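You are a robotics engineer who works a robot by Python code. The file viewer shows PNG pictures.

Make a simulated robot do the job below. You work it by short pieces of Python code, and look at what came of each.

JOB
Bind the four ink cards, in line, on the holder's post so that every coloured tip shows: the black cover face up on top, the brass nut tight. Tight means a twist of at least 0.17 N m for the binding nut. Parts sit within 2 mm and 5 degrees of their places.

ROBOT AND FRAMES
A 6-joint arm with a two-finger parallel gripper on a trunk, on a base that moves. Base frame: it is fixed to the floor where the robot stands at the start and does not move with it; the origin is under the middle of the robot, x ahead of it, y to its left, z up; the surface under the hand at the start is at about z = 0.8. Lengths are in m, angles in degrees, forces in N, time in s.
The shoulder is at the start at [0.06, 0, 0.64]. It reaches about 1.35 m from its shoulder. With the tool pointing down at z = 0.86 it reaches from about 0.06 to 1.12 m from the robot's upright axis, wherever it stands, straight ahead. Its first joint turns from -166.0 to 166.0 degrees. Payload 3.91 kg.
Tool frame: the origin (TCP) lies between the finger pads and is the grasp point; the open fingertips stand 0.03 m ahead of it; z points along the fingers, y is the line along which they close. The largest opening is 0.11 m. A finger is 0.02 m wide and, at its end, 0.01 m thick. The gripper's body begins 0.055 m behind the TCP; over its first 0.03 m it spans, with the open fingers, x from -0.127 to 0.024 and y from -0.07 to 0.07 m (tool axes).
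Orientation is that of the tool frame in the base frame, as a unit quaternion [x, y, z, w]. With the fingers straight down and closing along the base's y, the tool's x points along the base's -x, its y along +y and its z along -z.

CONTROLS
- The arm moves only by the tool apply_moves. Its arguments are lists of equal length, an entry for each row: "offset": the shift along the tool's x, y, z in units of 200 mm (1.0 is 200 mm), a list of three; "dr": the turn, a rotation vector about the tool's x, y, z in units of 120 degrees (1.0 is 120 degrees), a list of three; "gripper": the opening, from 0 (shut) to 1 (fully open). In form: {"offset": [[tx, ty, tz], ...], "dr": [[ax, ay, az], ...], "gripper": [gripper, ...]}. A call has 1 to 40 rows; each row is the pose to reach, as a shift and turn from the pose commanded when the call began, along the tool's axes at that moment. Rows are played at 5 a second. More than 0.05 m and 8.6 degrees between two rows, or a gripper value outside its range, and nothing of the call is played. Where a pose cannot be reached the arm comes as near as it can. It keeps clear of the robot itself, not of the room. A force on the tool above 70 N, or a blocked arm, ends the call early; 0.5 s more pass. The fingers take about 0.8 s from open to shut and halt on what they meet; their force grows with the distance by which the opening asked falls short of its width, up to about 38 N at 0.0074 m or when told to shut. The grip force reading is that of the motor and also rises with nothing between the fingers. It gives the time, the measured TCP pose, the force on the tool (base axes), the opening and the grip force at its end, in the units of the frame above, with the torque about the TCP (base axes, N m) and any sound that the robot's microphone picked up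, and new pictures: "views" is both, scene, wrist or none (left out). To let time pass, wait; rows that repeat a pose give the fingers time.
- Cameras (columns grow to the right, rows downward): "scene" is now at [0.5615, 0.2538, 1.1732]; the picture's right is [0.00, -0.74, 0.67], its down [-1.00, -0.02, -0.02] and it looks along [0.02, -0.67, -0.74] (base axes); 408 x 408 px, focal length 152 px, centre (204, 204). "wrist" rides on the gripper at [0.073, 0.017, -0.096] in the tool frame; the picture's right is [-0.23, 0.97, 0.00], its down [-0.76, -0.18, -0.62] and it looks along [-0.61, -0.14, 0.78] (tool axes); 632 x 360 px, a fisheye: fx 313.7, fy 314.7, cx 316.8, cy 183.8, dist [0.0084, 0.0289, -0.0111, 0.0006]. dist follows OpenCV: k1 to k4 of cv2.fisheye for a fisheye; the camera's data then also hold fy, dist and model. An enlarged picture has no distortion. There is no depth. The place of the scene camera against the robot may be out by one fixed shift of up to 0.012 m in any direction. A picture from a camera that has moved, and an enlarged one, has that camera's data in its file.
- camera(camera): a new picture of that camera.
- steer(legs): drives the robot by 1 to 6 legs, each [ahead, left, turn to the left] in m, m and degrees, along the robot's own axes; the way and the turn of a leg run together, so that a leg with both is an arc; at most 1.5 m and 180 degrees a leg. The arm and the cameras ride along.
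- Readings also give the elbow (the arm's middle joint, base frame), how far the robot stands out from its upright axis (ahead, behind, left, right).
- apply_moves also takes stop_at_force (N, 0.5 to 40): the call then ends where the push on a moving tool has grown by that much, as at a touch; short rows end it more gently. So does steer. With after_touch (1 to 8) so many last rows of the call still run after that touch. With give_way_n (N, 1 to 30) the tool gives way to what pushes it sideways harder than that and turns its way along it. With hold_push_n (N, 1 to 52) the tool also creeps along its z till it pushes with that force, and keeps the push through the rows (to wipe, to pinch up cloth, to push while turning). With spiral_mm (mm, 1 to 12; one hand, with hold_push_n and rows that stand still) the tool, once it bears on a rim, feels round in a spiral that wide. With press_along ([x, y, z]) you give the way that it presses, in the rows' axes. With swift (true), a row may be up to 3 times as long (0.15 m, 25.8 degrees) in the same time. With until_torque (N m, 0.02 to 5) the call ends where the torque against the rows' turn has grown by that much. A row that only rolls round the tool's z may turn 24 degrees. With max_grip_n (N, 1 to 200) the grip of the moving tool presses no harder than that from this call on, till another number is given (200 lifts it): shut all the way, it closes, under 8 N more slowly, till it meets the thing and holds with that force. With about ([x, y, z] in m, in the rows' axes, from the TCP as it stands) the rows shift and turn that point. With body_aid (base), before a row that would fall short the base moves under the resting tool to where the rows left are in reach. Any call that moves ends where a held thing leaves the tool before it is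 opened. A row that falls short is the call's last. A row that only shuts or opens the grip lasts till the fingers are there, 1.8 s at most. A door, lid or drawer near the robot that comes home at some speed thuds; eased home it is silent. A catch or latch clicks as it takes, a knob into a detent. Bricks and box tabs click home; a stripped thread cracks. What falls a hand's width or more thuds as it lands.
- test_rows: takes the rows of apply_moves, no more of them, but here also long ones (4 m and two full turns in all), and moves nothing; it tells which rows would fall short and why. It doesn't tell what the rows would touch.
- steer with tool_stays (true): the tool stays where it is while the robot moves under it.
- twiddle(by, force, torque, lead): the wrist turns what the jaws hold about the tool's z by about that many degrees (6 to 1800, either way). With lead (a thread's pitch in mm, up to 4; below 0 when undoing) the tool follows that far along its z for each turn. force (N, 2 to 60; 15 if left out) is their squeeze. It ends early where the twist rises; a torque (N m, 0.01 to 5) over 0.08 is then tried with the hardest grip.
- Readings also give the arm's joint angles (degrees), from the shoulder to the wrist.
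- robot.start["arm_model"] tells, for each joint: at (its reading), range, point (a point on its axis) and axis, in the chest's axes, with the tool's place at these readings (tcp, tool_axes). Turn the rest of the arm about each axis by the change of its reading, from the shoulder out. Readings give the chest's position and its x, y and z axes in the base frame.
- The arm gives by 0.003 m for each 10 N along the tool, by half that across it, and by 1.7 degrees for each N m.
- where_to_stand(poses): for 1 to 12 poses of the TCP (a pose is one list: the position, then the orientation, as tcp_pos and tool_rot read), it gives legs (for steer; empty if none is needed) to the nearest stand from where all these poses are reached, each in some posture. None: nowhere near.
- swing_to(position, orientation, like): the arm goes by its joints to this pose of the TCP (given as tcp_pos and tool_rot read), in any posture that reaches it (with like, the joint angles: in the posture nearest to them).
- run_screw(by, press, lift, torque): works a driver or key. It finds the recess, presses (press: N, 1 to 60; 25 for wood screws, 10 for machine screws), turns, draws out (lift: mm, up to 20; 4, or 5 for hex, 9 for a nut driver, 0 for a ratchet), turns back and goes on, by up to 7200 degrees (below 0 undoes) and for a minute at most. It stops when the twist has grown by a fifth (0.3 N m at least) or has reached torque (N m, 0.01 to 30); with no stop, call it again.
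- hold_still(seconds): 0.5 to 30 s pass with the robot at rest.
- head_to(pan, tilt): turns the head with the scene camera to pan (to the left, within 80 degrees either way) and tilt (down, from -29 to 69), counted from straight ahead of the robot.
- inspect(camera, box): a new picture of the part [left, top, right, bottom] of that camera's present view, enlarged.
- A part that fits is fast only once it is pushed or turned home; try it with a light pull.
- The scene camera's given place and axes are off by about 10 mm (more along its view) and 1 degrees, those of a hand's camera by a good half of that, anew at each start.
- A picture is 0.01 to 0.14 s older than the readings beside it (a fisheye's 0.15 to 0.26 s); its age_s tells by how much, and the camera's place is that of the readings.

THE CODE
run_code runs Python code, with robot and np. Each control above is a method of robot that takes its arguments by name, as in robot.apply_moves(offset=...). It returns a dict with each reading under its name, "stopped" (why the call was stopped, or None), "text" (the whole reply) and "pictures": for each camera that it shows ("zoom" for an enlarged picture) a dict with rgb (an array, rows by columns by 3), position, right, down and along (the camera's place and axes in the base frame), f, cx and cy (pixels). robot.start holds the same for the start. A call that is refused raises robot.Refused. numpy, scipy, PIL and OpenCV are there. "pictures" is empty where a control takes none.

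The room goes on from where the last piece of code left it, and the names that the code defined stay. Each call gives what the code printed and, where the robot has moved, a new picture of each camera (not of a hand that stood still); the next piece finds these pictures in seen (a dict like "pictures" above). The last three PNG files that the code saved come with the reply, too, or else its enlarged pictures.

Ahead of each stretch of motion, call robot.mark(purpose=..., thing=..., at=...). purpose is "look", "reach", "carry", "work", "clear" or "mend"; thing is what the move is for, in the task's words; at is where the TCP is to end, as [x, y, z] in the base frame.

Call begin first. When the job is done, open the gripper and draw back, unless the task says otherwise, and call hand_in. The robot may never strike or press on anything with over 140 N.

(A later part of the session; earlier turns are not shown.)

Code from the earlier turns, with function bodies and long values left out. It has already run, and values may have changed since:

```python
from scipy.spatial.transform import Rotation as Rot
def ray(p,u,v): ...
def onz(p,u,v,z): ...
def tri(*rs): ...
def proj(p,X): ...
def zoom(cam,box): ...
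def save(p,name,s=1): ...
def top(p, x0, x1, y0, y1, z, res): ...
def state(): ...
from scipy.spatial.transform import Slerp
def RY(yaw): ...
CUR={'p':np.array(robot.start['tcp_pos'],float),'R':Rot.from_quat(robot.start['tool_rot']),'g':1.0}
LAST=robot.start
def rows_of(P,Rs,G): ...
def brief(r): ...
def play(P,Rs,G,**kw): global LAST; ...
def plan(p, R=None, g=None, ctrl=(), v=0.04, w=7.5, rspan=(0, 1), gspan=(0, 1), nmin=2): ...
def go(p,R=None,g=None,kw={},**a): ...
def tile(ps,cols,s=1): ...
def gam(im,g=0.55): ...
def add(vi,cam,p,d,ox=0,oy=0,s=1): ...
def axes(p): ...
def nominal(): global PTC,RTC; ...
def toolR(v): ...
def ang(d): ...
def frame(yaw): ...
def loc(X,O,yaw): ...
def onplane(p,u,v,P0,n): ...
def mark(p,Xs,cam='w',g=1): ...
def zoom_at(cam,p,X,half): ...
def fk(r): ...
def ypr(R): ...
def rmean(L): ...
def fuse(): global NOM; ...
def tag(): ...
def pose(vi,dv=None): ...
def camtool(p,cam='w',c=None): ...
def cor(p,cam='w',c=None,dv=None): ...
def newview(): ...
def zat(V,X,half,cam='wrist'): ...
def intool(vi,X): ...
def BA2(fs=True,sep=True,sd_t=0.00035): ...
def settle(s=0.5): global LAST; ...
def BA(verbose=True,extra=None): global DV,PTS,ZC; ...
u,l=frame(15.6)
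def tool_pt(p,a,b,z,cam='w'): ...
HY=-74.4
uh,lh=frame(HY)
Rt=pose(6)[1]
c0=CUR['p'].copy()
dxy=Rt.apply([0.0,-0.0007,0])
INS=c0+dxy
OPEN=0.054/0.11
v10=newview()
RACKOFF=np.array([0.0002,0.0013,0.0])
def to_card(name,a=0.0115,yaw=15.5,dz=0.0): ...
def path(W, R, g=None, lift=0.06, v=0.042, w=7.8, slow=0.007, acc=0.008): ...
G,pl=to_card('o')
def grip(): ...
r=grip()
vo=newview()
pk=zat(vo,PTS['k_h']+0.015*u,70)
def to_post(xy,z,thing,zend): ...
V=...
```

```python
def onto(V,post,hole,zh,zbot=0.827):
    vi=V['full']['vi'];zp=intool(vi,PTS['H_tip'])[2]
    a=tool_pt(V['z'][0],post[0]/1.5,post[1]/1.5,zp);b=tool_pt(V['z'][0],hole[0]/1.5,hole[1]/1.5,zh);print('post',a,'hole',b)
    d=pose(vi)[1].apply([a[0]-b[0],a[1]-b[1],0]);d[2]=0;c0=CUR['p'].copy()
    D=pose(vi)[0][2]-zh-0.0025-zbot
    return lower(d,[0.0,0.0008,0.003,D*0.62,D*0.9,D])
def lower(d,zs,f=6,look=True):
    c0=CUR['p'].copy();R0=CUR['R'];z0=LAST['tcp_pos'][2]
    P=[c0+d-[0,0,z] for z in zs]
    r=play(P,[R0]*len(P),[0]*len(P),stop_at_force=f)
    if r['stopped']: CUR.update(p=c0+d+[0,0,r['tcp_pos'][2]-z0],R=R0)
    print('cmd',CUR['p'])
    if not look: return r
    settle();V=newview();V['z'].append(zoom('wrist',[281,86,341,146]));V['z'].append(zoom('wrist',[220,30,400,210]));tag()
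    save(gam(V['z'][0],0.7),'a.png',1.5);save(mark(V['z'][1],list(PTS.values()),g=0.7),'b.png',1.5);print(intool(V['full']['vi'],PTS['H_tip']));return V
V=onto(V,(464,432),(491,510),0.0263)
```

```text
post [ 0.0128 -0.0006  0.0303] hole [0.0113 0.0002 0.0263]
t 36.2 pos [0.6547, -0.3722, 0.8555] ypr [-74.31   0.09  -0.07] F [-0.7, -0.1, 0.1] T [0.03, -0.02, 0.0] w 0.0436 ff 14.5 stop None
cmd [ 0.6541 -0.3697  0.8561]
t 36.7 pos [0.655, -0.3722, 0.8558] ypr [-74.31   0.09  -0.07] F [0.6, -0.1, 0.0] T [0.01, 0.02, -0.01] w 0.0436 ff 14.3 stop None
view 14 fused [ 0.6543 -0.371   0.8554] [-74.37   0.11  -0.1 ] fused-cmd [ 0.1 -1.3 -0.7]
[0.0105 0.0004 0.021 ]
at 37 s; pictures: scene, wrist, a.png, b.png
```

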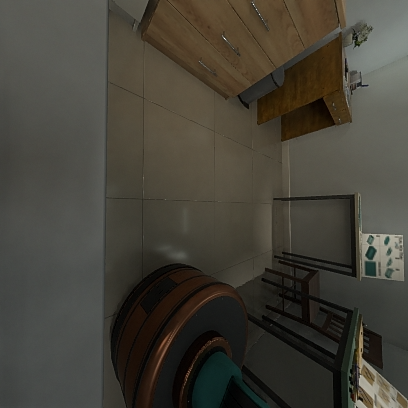

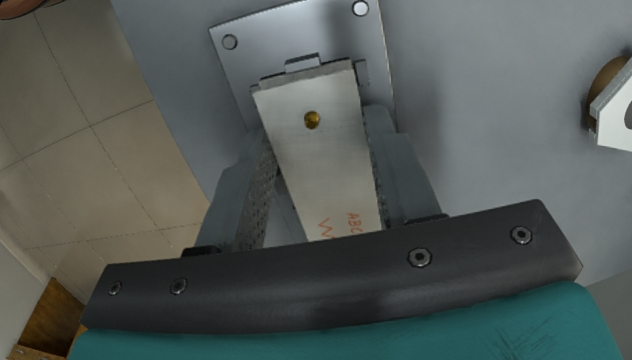

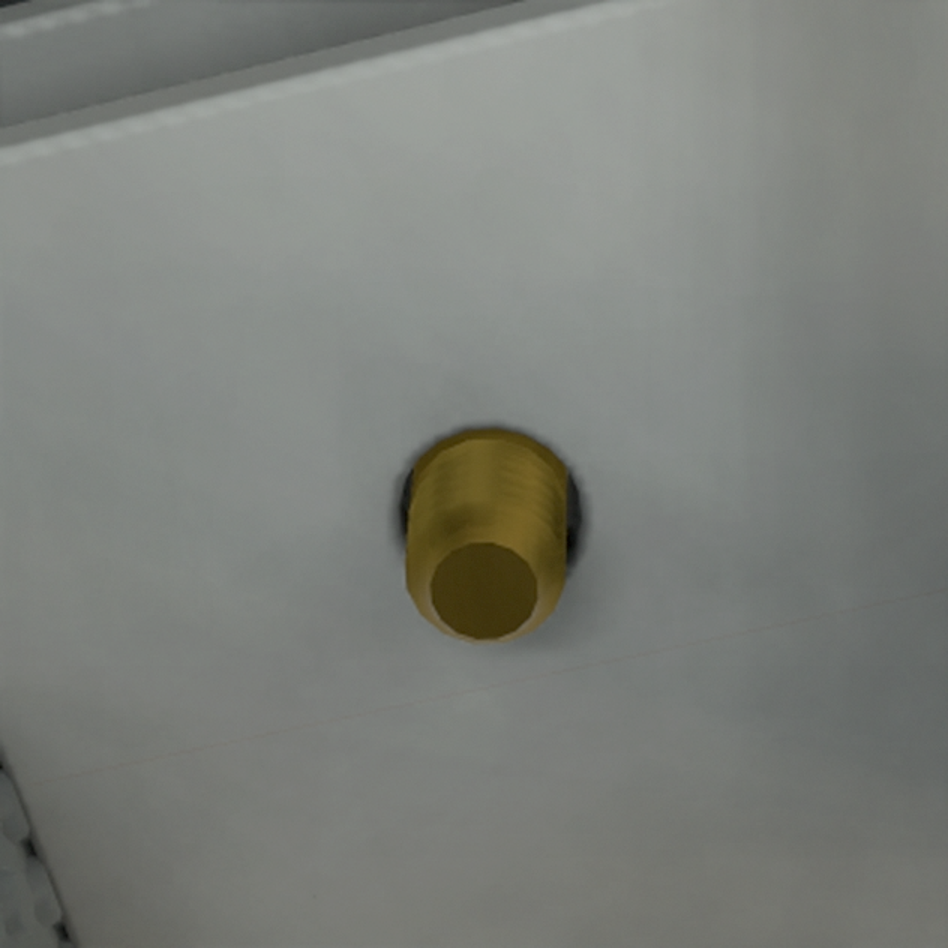

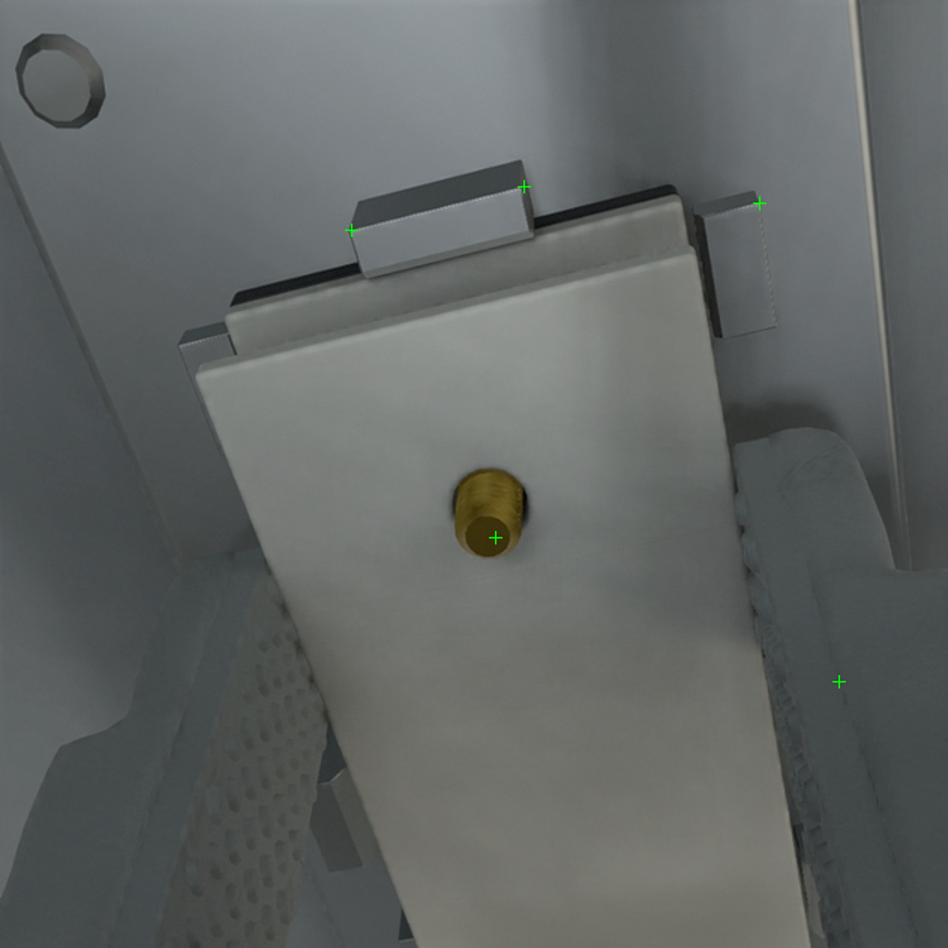

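```python
def release(thing):
    robot.mark(purpose='clear',thing=thing,at=(CUR['p']+[0,0,0.035]).tolist())
    r=play([CUR['p']],[CUR['R']],[OPEN]);V=newview()
    V['z'].append(zoom('wrist',[220,30,400,210]));tag()
    save(mark(V['z'][0],list(PTS.values()),g=0.7),'a.png',1.5);print(intool(V['full']['vi'],PTS['H_tip']));return V
r=lower(np.zeros(3),[0.002,0.0045,0.0075,0.01,0.0112],look=False)
if not r['stopped'] or r['tcp_pos'][2]<0.846: V=release('orange ink card')
```

```text
t 38.2 pos [0.6545, -0.3717, 0.8451] ypr [-74.31   0.07   0.09] F [1.1, -0.1, 1.7] T [-0.01, -0.08, 0.03] w 0.0436 ff 14.6 stop None
cmd [ 0.6541 -0.3697  0.8449]
t 39.3 pos [0.6547, -0.3723, 0.8437] ypr [-74.31   0.09  -0.07] F [1.2, -0.8, -0.3] T [-0.01, 0.02, -0.01] w 0.0534 ff 0.0 stop None
view 15 fused [ 0.6541 -0.3717  0.8439] [-74.36   0.12  -0.06] fused-cmd [-0. -2. -1.]
[0.0112 0.0007 0.0095]
at 39 s; pictures: scene, wrist, a.png
```

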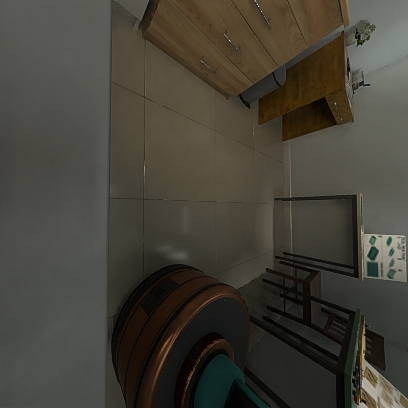

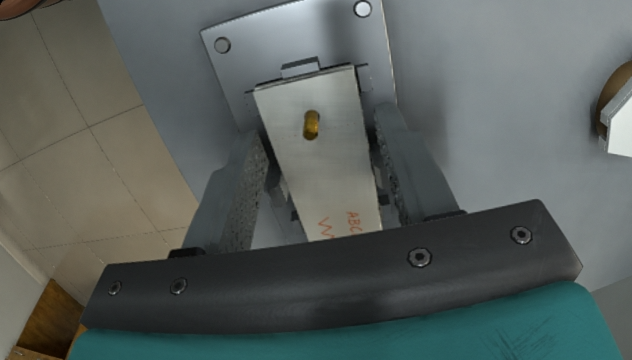

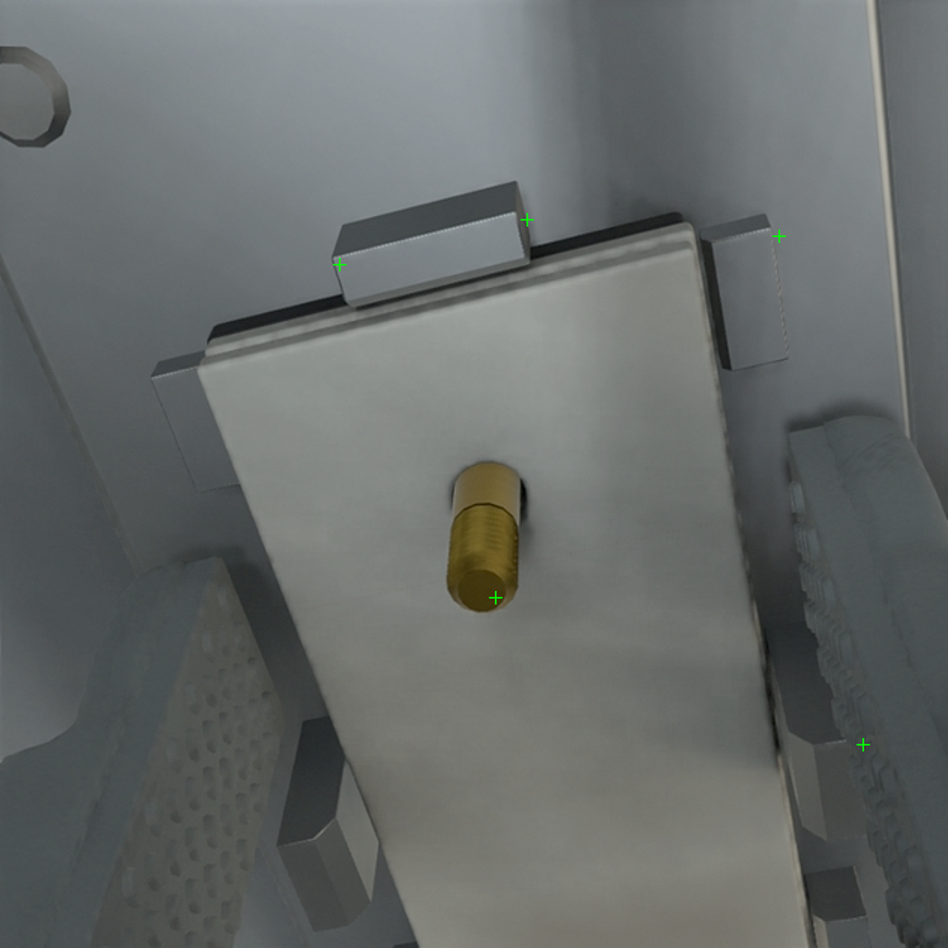

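```python
G,pl=to_card('b',yaw=15.65);print(len(pl[0]),robot.test_rows(**rows_of(*pl))['text'])
robot.mark(purpose='reach',thing='blue ink card',at=G.tolist())
r=play(*pl)
if not r['stopped'] and np.linalg.norm(r['contact_force'])<3 and np.linalg.norm(r['tcp_pos']-G)<0.003:
    r=grip()
V=newview();print(intool(V['full']['vi'],PTS['b_h']))
V['z'].append(zoom('wrist',[220,30,400,210]));tag();save(mark(V['z'][0],list(PTS.values()),g=0.7),'a.png',1.5)
ps=zat(V,PTS['H_tip']+0.04*uh+[0,0,-0.02],32,'scene');save(gam(ps,0.8),'b.png',2)
```

```text
19 every row is in reach
t 44.3 pos [0.5025, 0.0776, 0.841] ypr [15.74  0.    0.  ] F [0.5, 0.8, 0.8] T [0.02, -0.02, 0.02] w 0.0534 ff 0.1 stop None
t 45.5 pos [0.5029, 0.0775, 0.8409] ypr [15.74  0.11  0.02] F [-0.4, 0.2, 0.4] T [0.0, -0.01, 0.01] w 0.0433 ff 14.5 stop None
view 16 fused [0.5043 0.0772 0.8409] [15.72  0.09  0.01] fused-cmd [ 1.2 -1.8  1. ]
[0.0127 0.0008 0.0271]
at 46 s; pictures: scene, wrist, a.png, b.png
```

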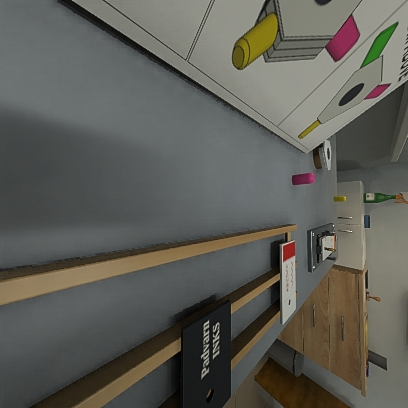

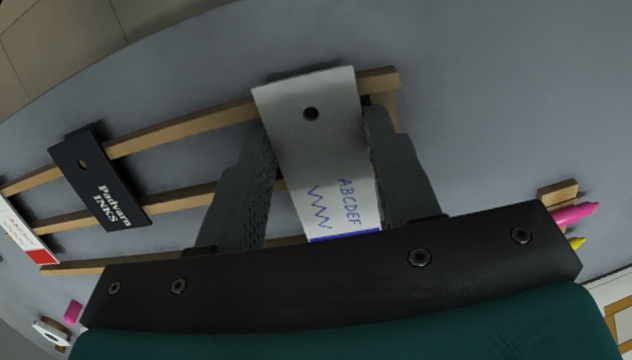

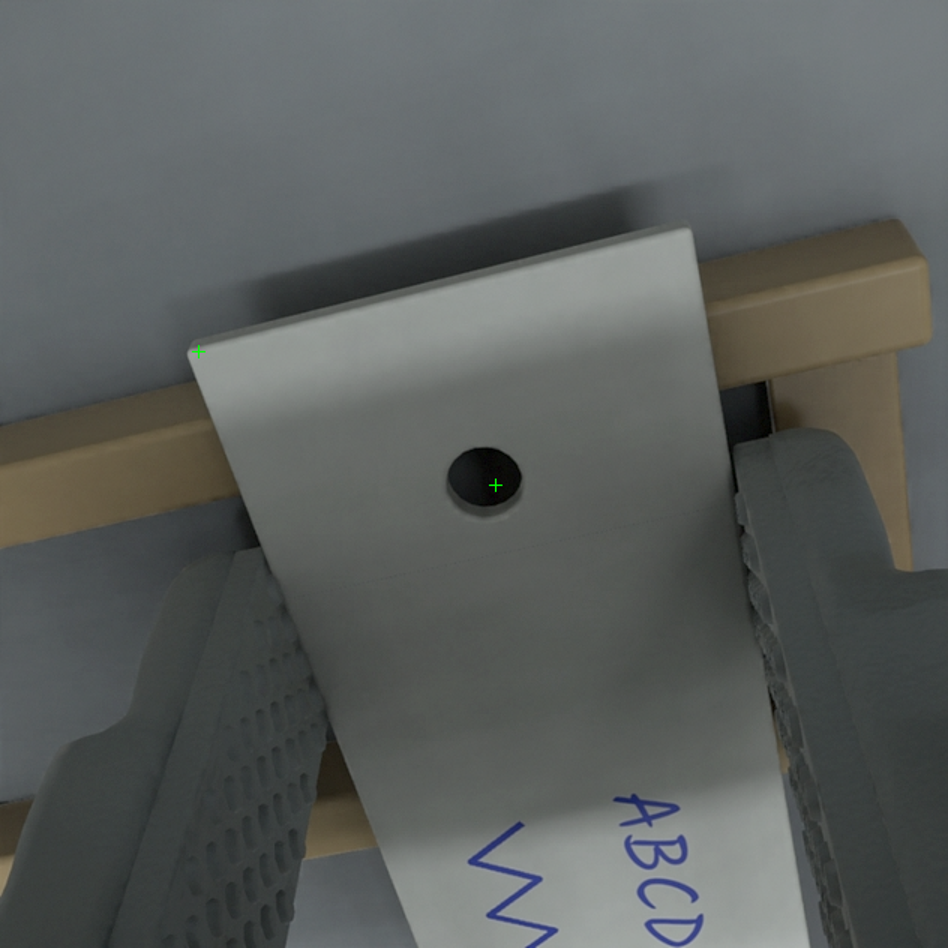

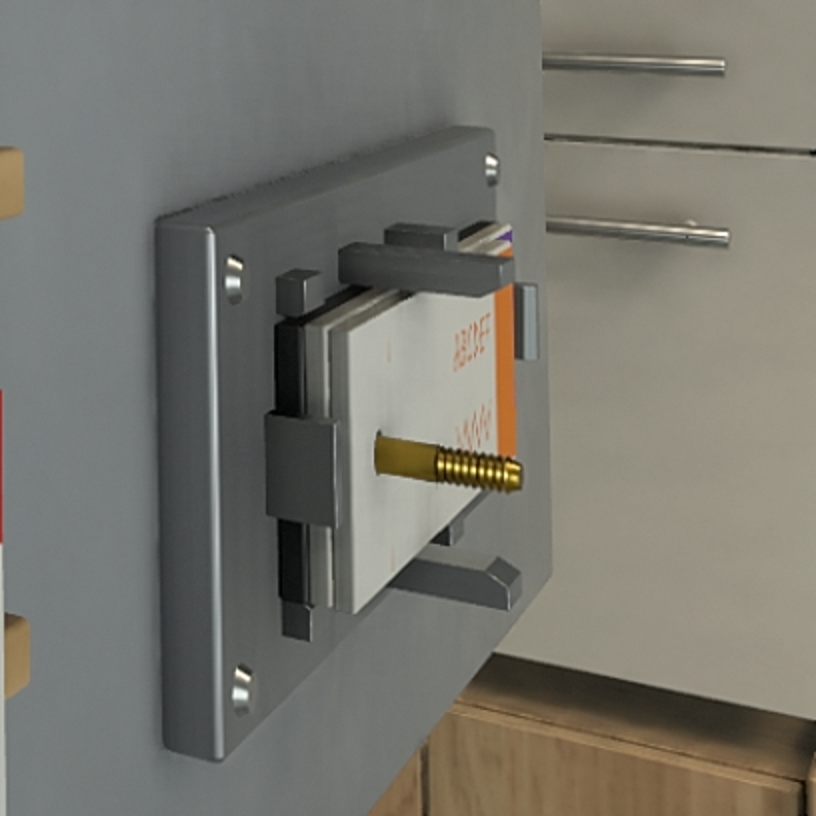

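```python
def cardz(p,cR,cL,s=1.5):
    zs=np.linspace(0.02,0.032,121);w=[np.linalg.norm(tool_pt(p,cR[0]/s,cR[1]/s,z)-tool_pt(p,cL[0]/s,cL[1]/s,z)) for z in zs];return np.interp(0.0441,w,zs)
zh=cardz(V['z'][0],(187,353),(692,232));h=tool_pt(V['z'][0],484.5/1.5,482/1.5,zh);print(h)
BASE=np.array([0.6541,-0.3697,0])-0.0113*uh+0.0002*lh
V=to_post(BASE+(h[0]-0.0003)*uh-h[1]*lh,0.8650,'blue ink card',0.8465)
```

```text
[ 0.013  -0.0001  0.0274]
t 50.2 pos [0.6552, -0.3738, 0.8653] ypr [-74.63   0.12   0.34] F [0.2, 0.2, -0.9] T [0.02, 0.02, -0.02] w 0.0438 ff 14.5 stop None
t 50.7 pos [0.6557, -0.3712, 0.8646] ypr [-74.63   0.12   0.34] F [-0.6, -0.5, -0.7] T [0.02, 0.04, -0.01] w 0.0438 ff 14.3 stop None
view 17 fused [ 0.6552 -0.3707  0.8652] [-74.55   0.07   0.29] fused-cmd [0.4 0.2 0.2]
[ 0.0105 -0.0007  0.0308]
at 51 s; pictures: scene, wrist, a.png, b.png
```

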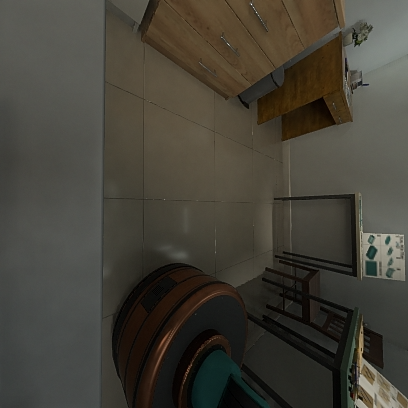

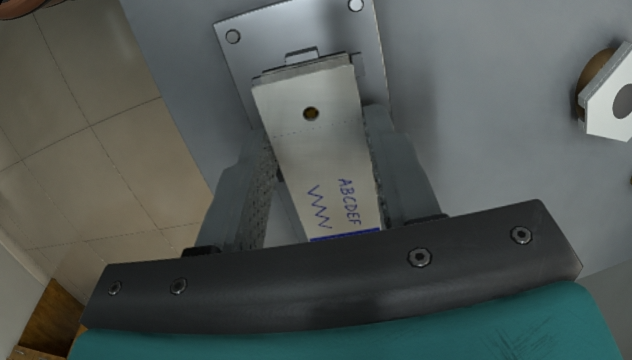

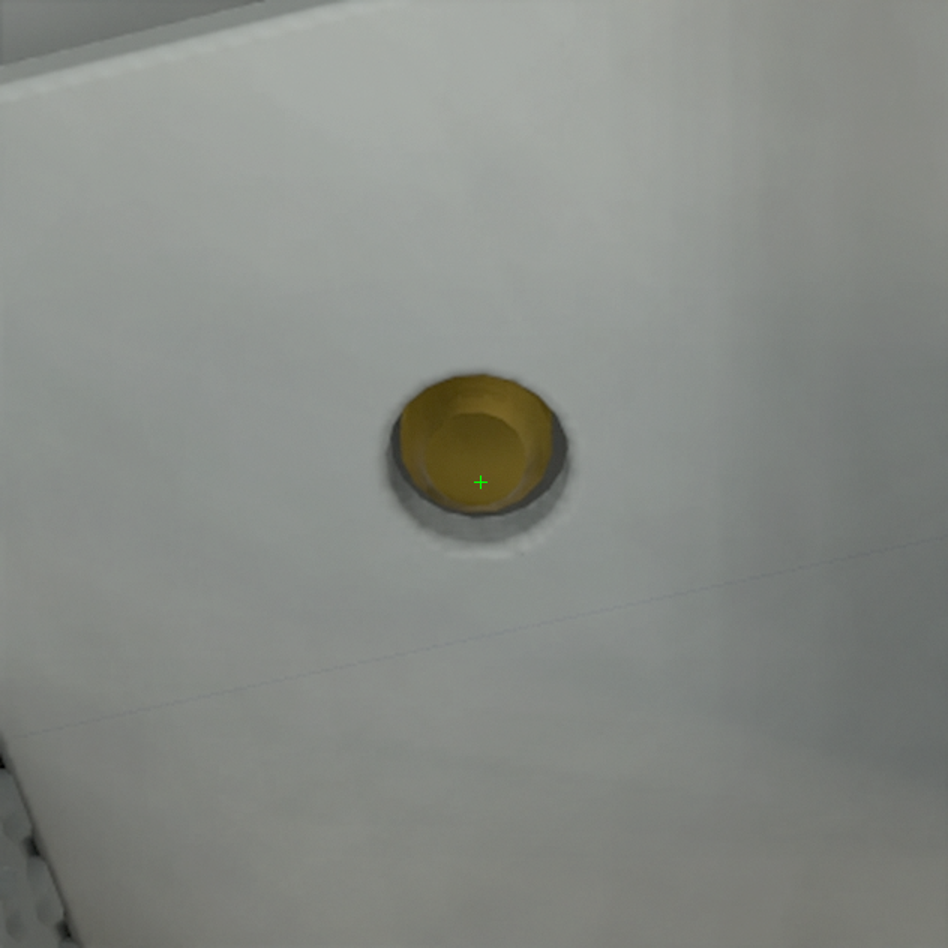

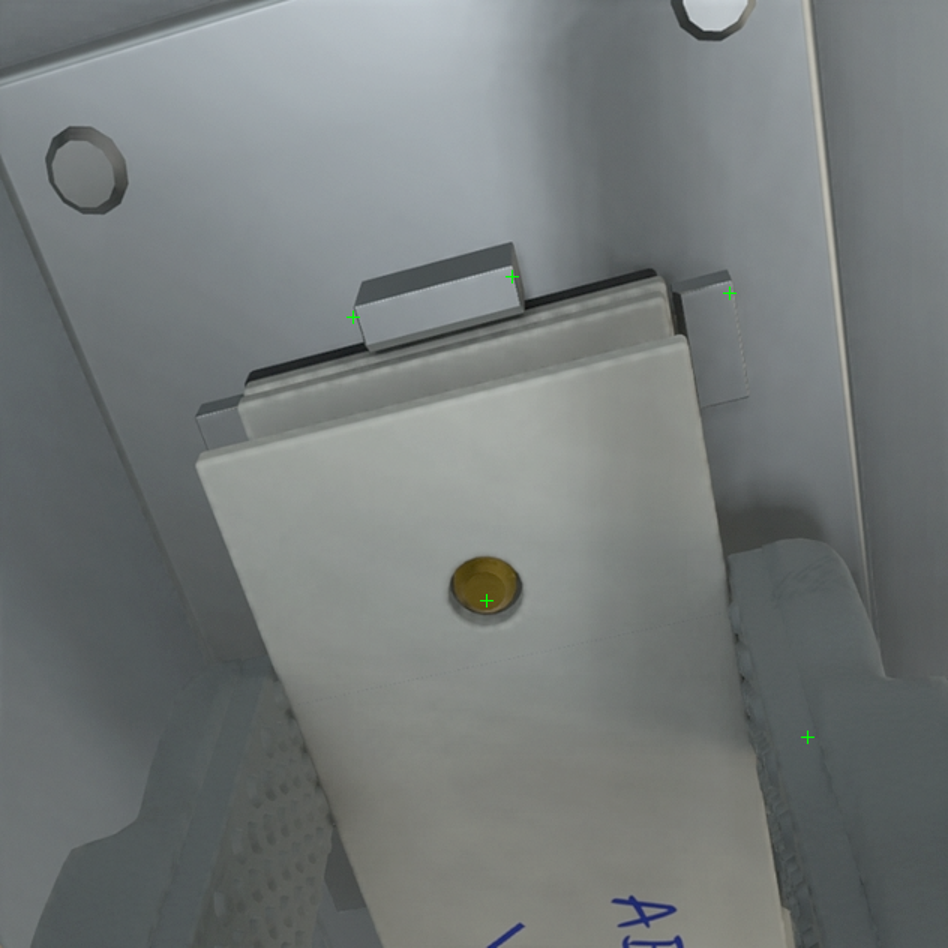

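```python
V=onto(V,(476,460),(479,458),0.0270)
```

```text
post [ 0.0114 -0.0007  0.0308] hole [ 0.0132 -0.      0.027 ]
t 52.3 pos [0.6554, -0.3735, 0.8547] ypr [-74.63   0.05   0.25] F [0.4, -0.8, 0.1] T [0.0, 0.01, 0.01] w 0.0438 ff 14.3 stop None
cmd [ 0.6546 -0.3729  0.8563]
t 52.8 pos [0.6555, -0.3732, 0.8548] ypr [-74.63   0.05   0.25] F [-0.3, 0.2, -0.2] T [0.01, -0.01, 0.04] w 0.0438 ff 14.5 stop None
view 18 fused [ 0.6554 -0.3723  0.8558] [-74.57   0.05   0.28] fused-cmd [ 0.8  0.5 -0.5]
[ 0.0121 -0.0005  0.0214]
at 53 s; pictures: scene, wrist, a.png, b.png
```

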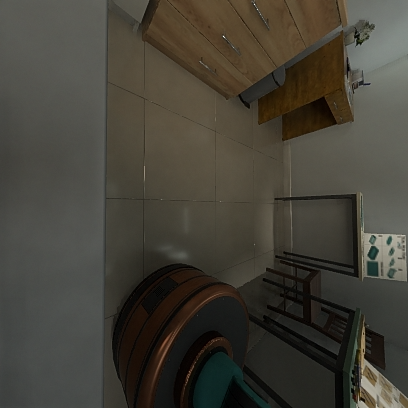

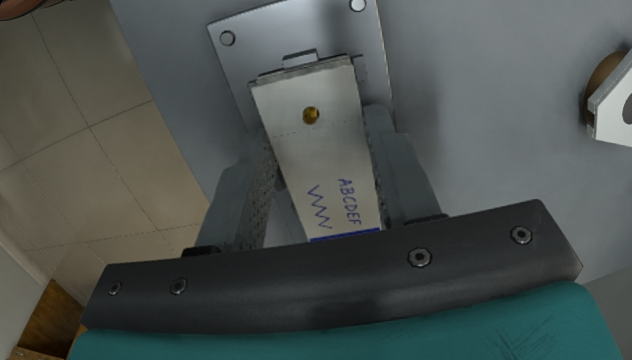

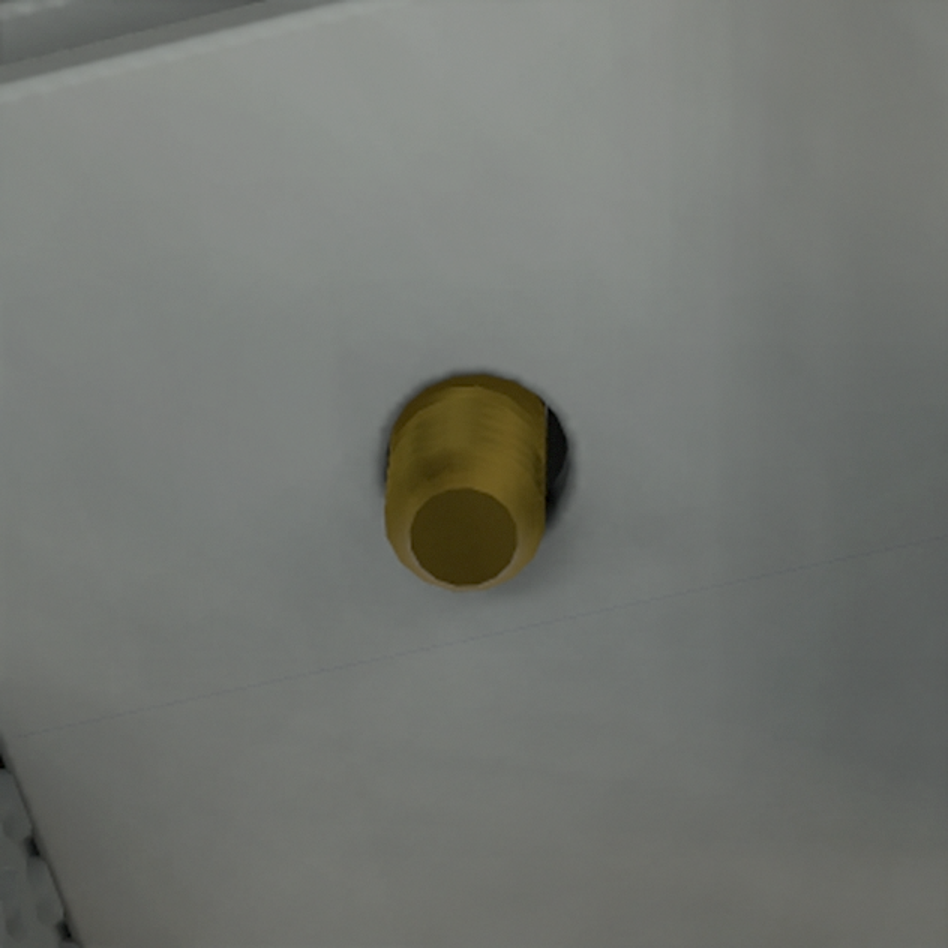

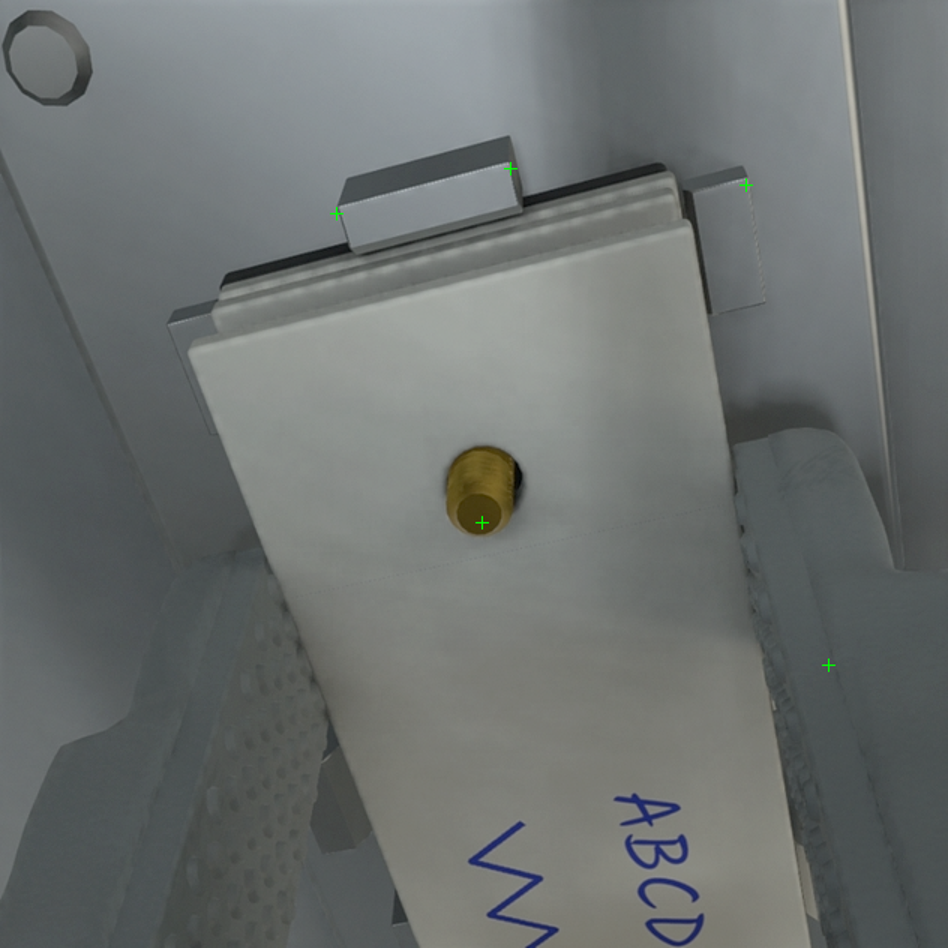

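```python
def txy(x,y): d=CUR['R'].apply([x,y,0]);d[2]=0;return d
r=lower(txy(0.0001,-0.0004),[0.0008,0.003,0.0055,0.0077,0.0087],look=False)
if not r['stopped'] or r['tcp_pos'][2]<0.8485: V=release('blue ink card')
```

```text
t 54.4 pos [0.6552, -0.3747, 0.8468] ypr [-74.63  -0.04   0.32] F [1.5, 0.8, 2.1] T [-0.01, -0.03, -0.01] w 0.0438 ff 14.4 stop None
cmd [ 0.6542 -0.3729  0.8476]
t 55.0 pos [0.6541, -0.375, 0.8467] ypr [-74.63   0.05   0.25] F [1.4, 0.1, 0.0] T [0.0, 0.04, 0.01] w 0.0543 ff 0.0 stop None
view 19 fused [ 0.6541 -0.3737  0.8465] [-74.5    0.14   0.24] fused-cmd [-0.1 -0.8 -1.1]
[0.0131 0.0012 0.0121]
at 55 s; pictures: scene, wrist, a.png
```

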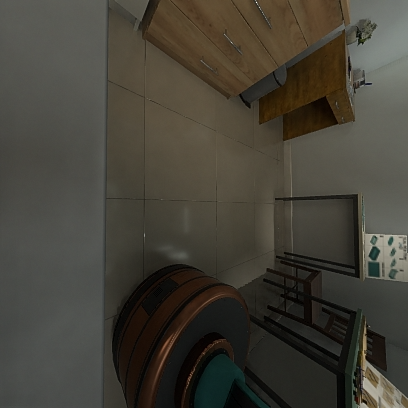

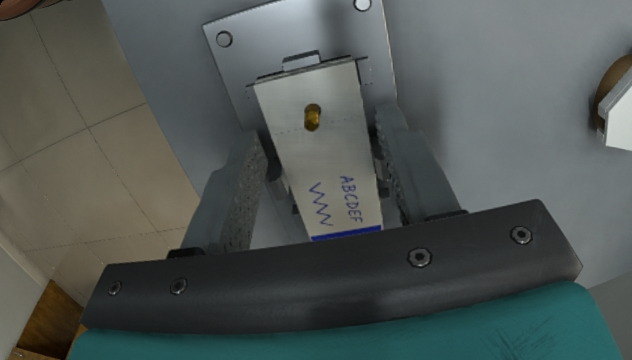

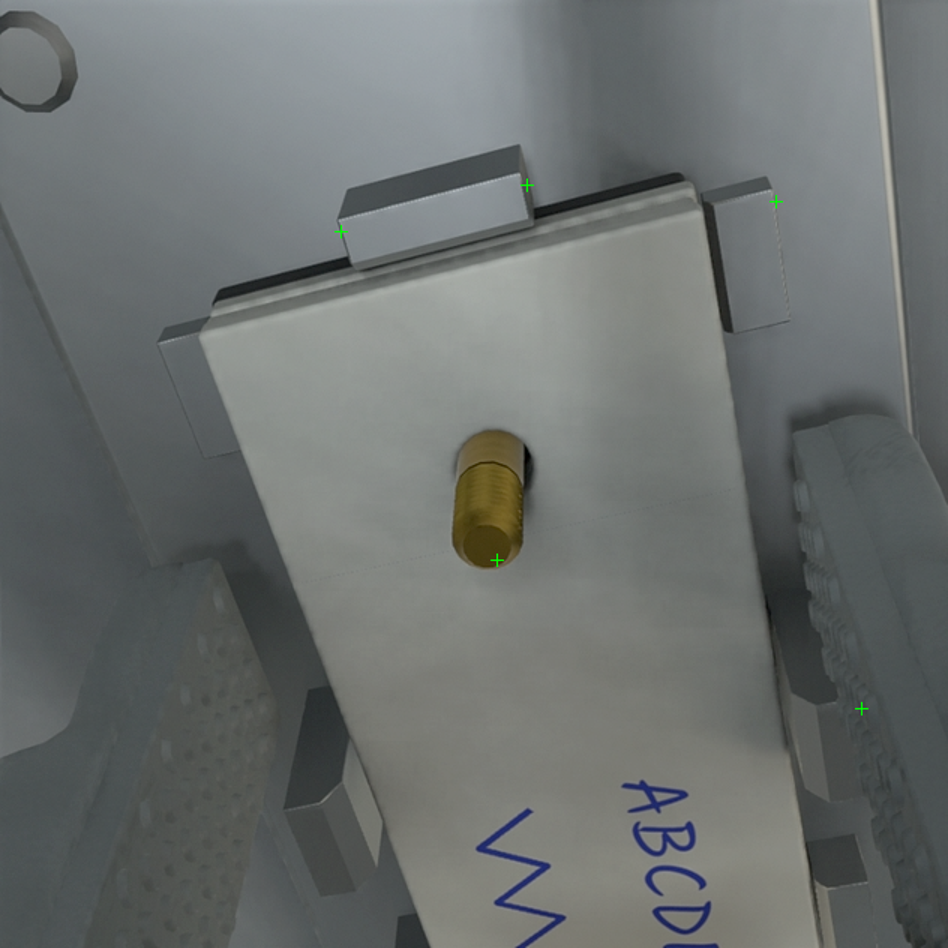

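```python
G,pl=to_card('r',yaw=15.5,dz=-0.0003);print(len(pl[0]),robot.test_rows(**rows_of(*pl))['text'])
robot.mark(purpose='reach',thing='red ink card',at=G.tolist())
r=play(*pl)
if not r['stopped'] and np.linalg.norm(r['contact_force'])<3 and np.linalg.norm(r['tcp_pos']-G)<0.0035:
    r=grip()
V=newview();print(intool(V['full']['vi'],PTS['r_h']))
V['z'].append(zoom('wrist',[220,30,400,210]));tag();save(mark(V['z'][0],list(PTS.values()),g=0.7),'a.png',1.5)
ps=zat(V,PTS['H_tip']+0.01*uh+[0,0,-0.02],70,'scene');save(gam(ps,0.8),'b.png',2)
```

```text
17 every row is in reach
t 58.9 pos [0.5788, -0.1912, 0.8404] ypr [15.51 -0.05  0.34] F [0.1, -0.3, -0.3] T [0.0, 0.05, -0.01] w 0.0543 ff 0.1 stop None
t 60.0 pos [0.5789, -0.1913, 0.84] ypr [15.4  -0.03  0.23] F [-0.9, -0.6, 0.1] T [0.05, 0.02, -0.01] w 0.0435 ff 14.8 stop None
view 20 fused [ 0.579  -0.1917  0.8395] [15.44 -0.04  0.21] fused-cmd [ 1.2 -1.3  0. ]
[0.0129 0.0003 0.0258]
at 60 s; pictures: scene, wrist, a.png, b.png
```

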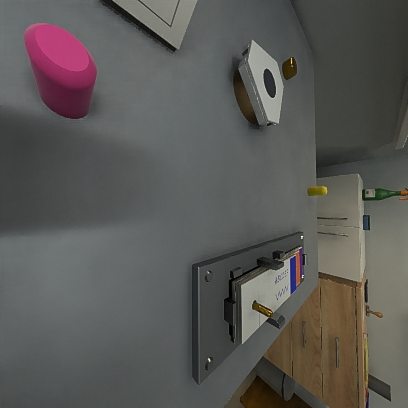

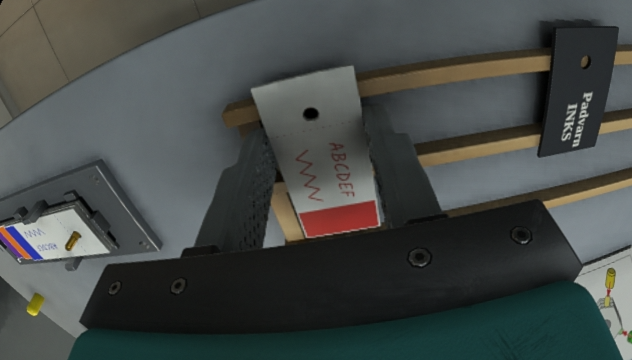

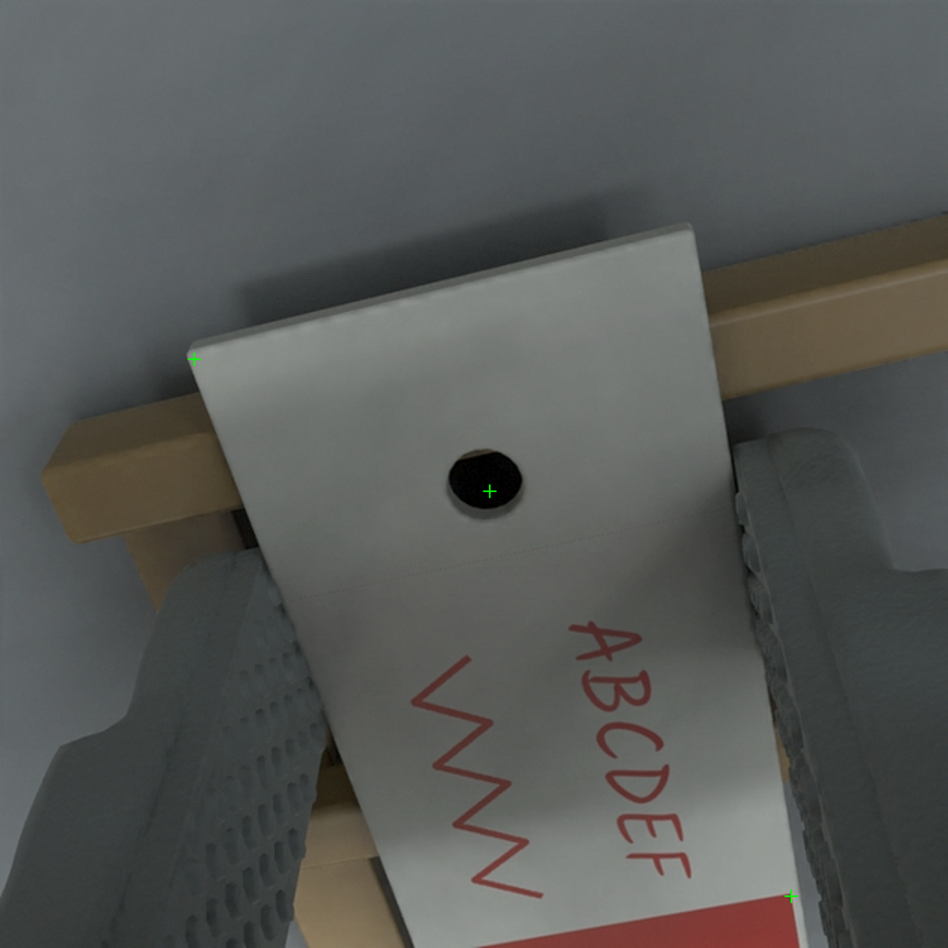

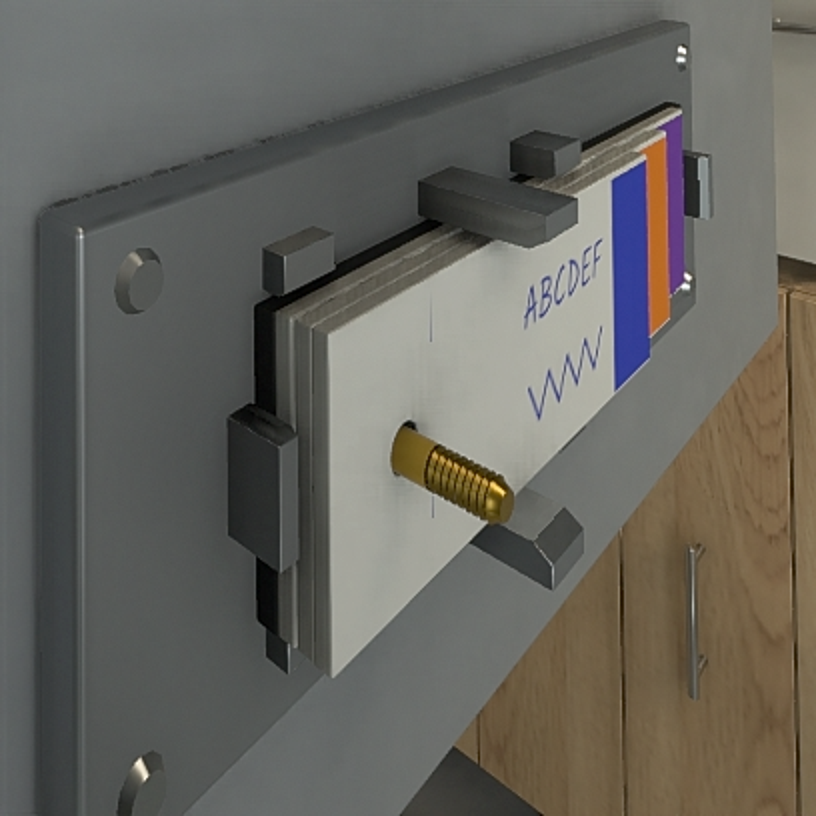

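```python
vr=V;pn=zat(V,PTS['N_top']-[0,0,0.007],30,'scene');save(gam(pn,0.7),'c.png',2)
V=to_post([0.6544,-0.3725],0.8650,'red ink card',0.849)
```

```text
t 63.6 pos [0.6549, -0.3746, 0.8655] ypr [-74.47   0.21   0.27] F [-1.0, 0.0, 0.6] T [-0.03, -0.02, 0.0] w 0.0435 ff 14.6 stop None
t 64.1 pos [0.6549, -0.3746, 0.8652] ypr [-74.31   0.21   0.27] F [1.0, 0.4, 0.5] T [0.03, 0.05, 0.02] w 0.0435 ff 14.1 stop None
view 21 fused [ 0.6552 -0.3731  0.8651] [-74.41   0.2    0.27] fused-cmd [ 0.8 -0.6  0.1]
[ 0.0127 -0.0001  0.0308]
at 64 s; pictures: scene, wrist, c.png, a.png, b.png
```

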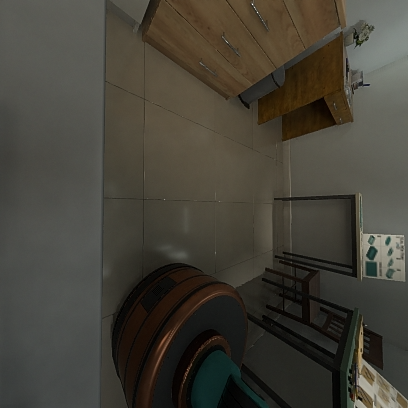

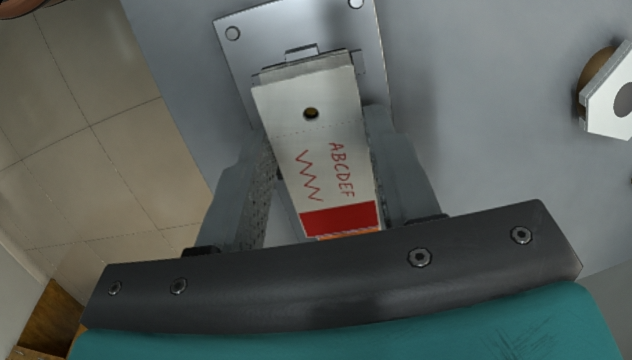

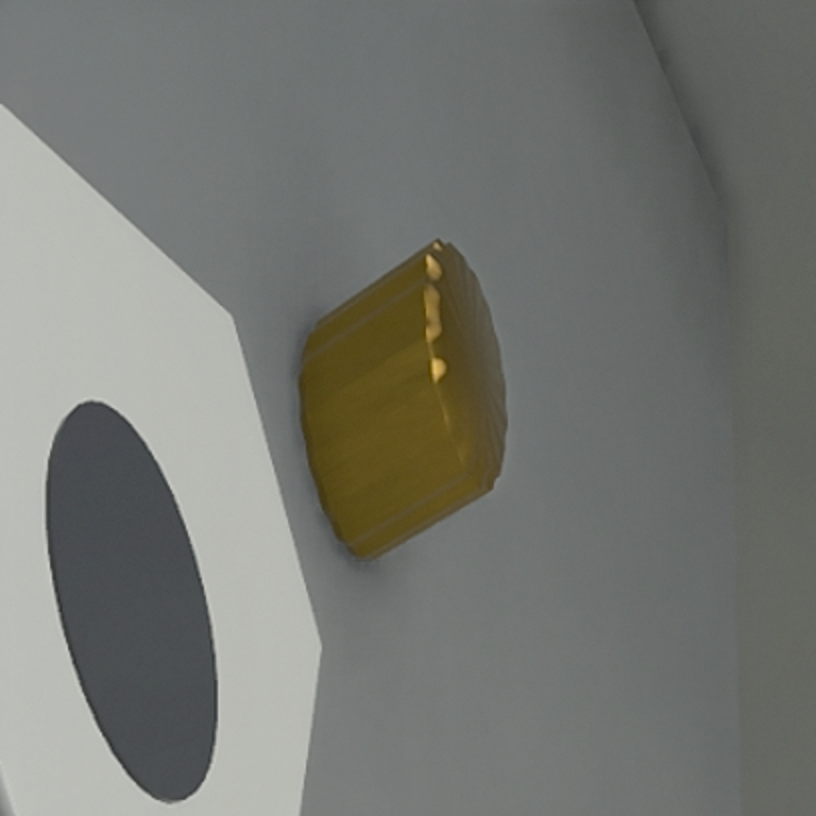

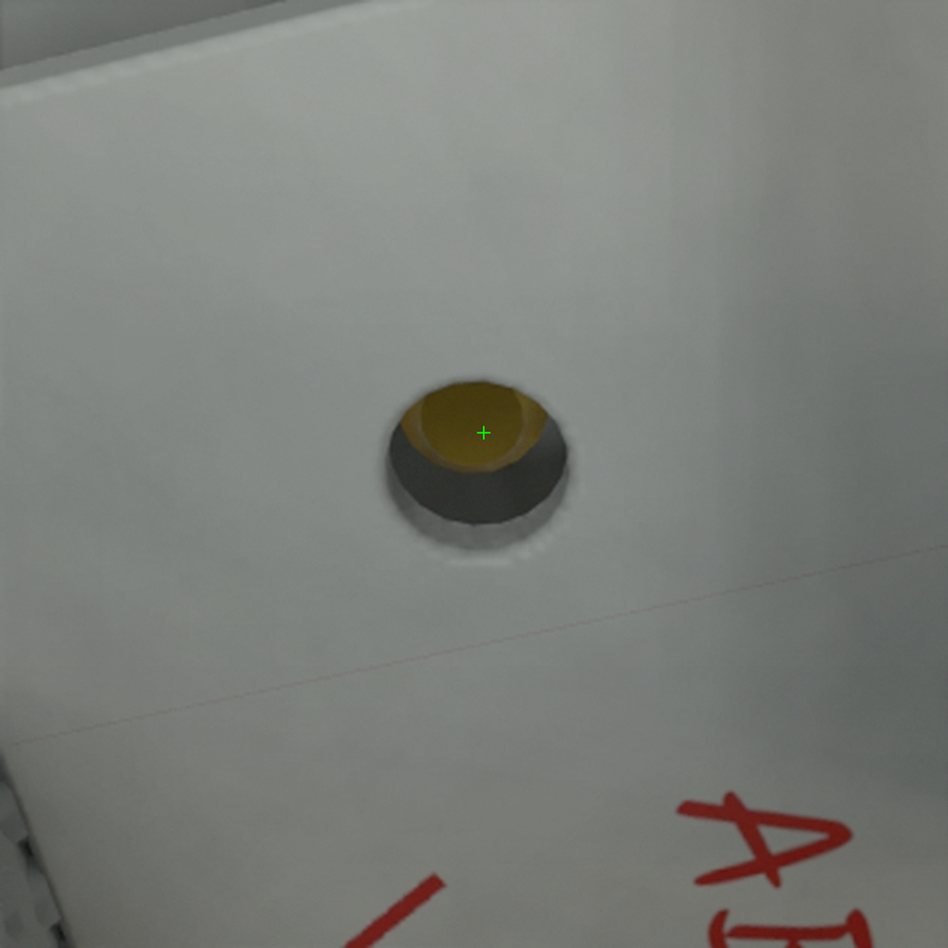

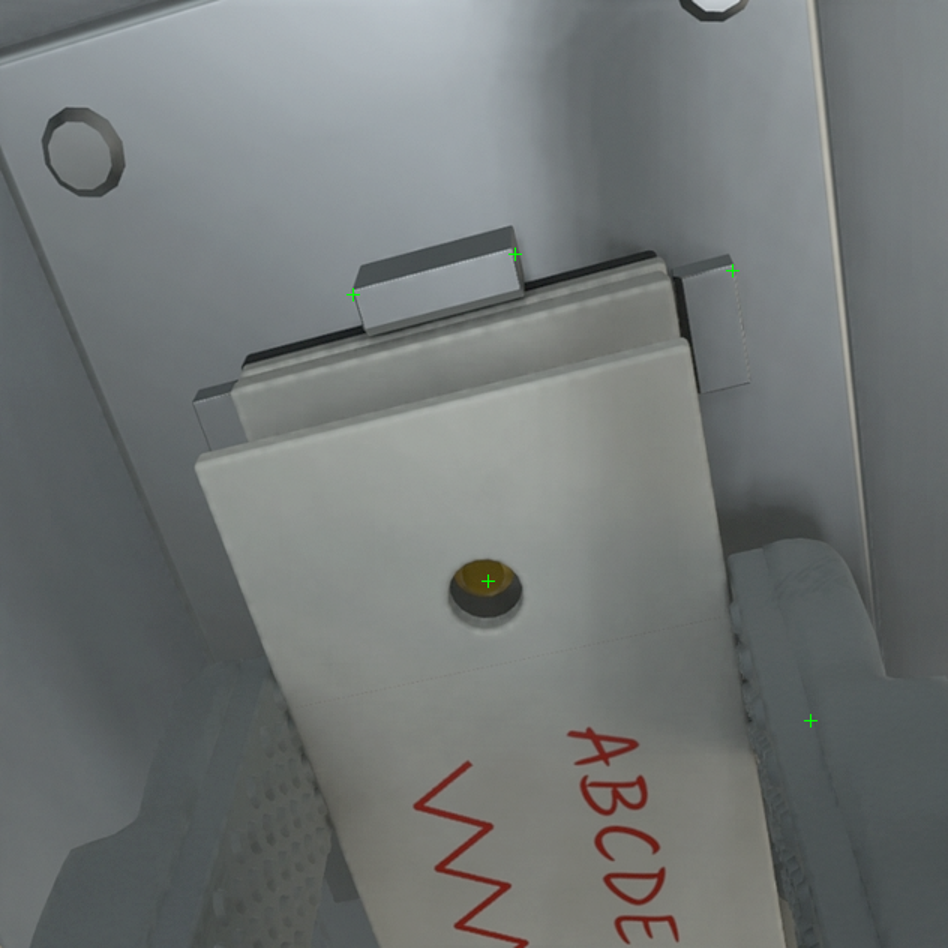

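```python
V=onto(V,(472,417),(478,465),0.0261)
```

```text
post [ 0.0134 -0.0004  0.0308] hole [0.0135 0.     0.0261]
t 65.5 pos [0.6542, -0.3742, 0.8555] ypr [-74.31   0.21   0.27] F [0.9, 1.0, -0.5] T [-0.01, 0.03, 0.02] w 0.0435 ff 14.2 stop None
cmd [ 0.6541 -0.3727  0.8555]
t 66.0 pos [0.6542, -0.3742, 0.8555] ypr [-74.31   0.21   0.27] F [0.7, 0.8, -0.1] T [0.03, -0.03, 0.03] w 0.0435 ff 14.7 stop None
view 22 fused [ 0.654  -0.3733  0.8556] [-74.37   0.21   0.29] fused-cmd [-0.  -0.6  0.1]
[0.0127 0.0011 0.0213]
at 66 s; pictures: scene, wrist, a.png, b.png
```

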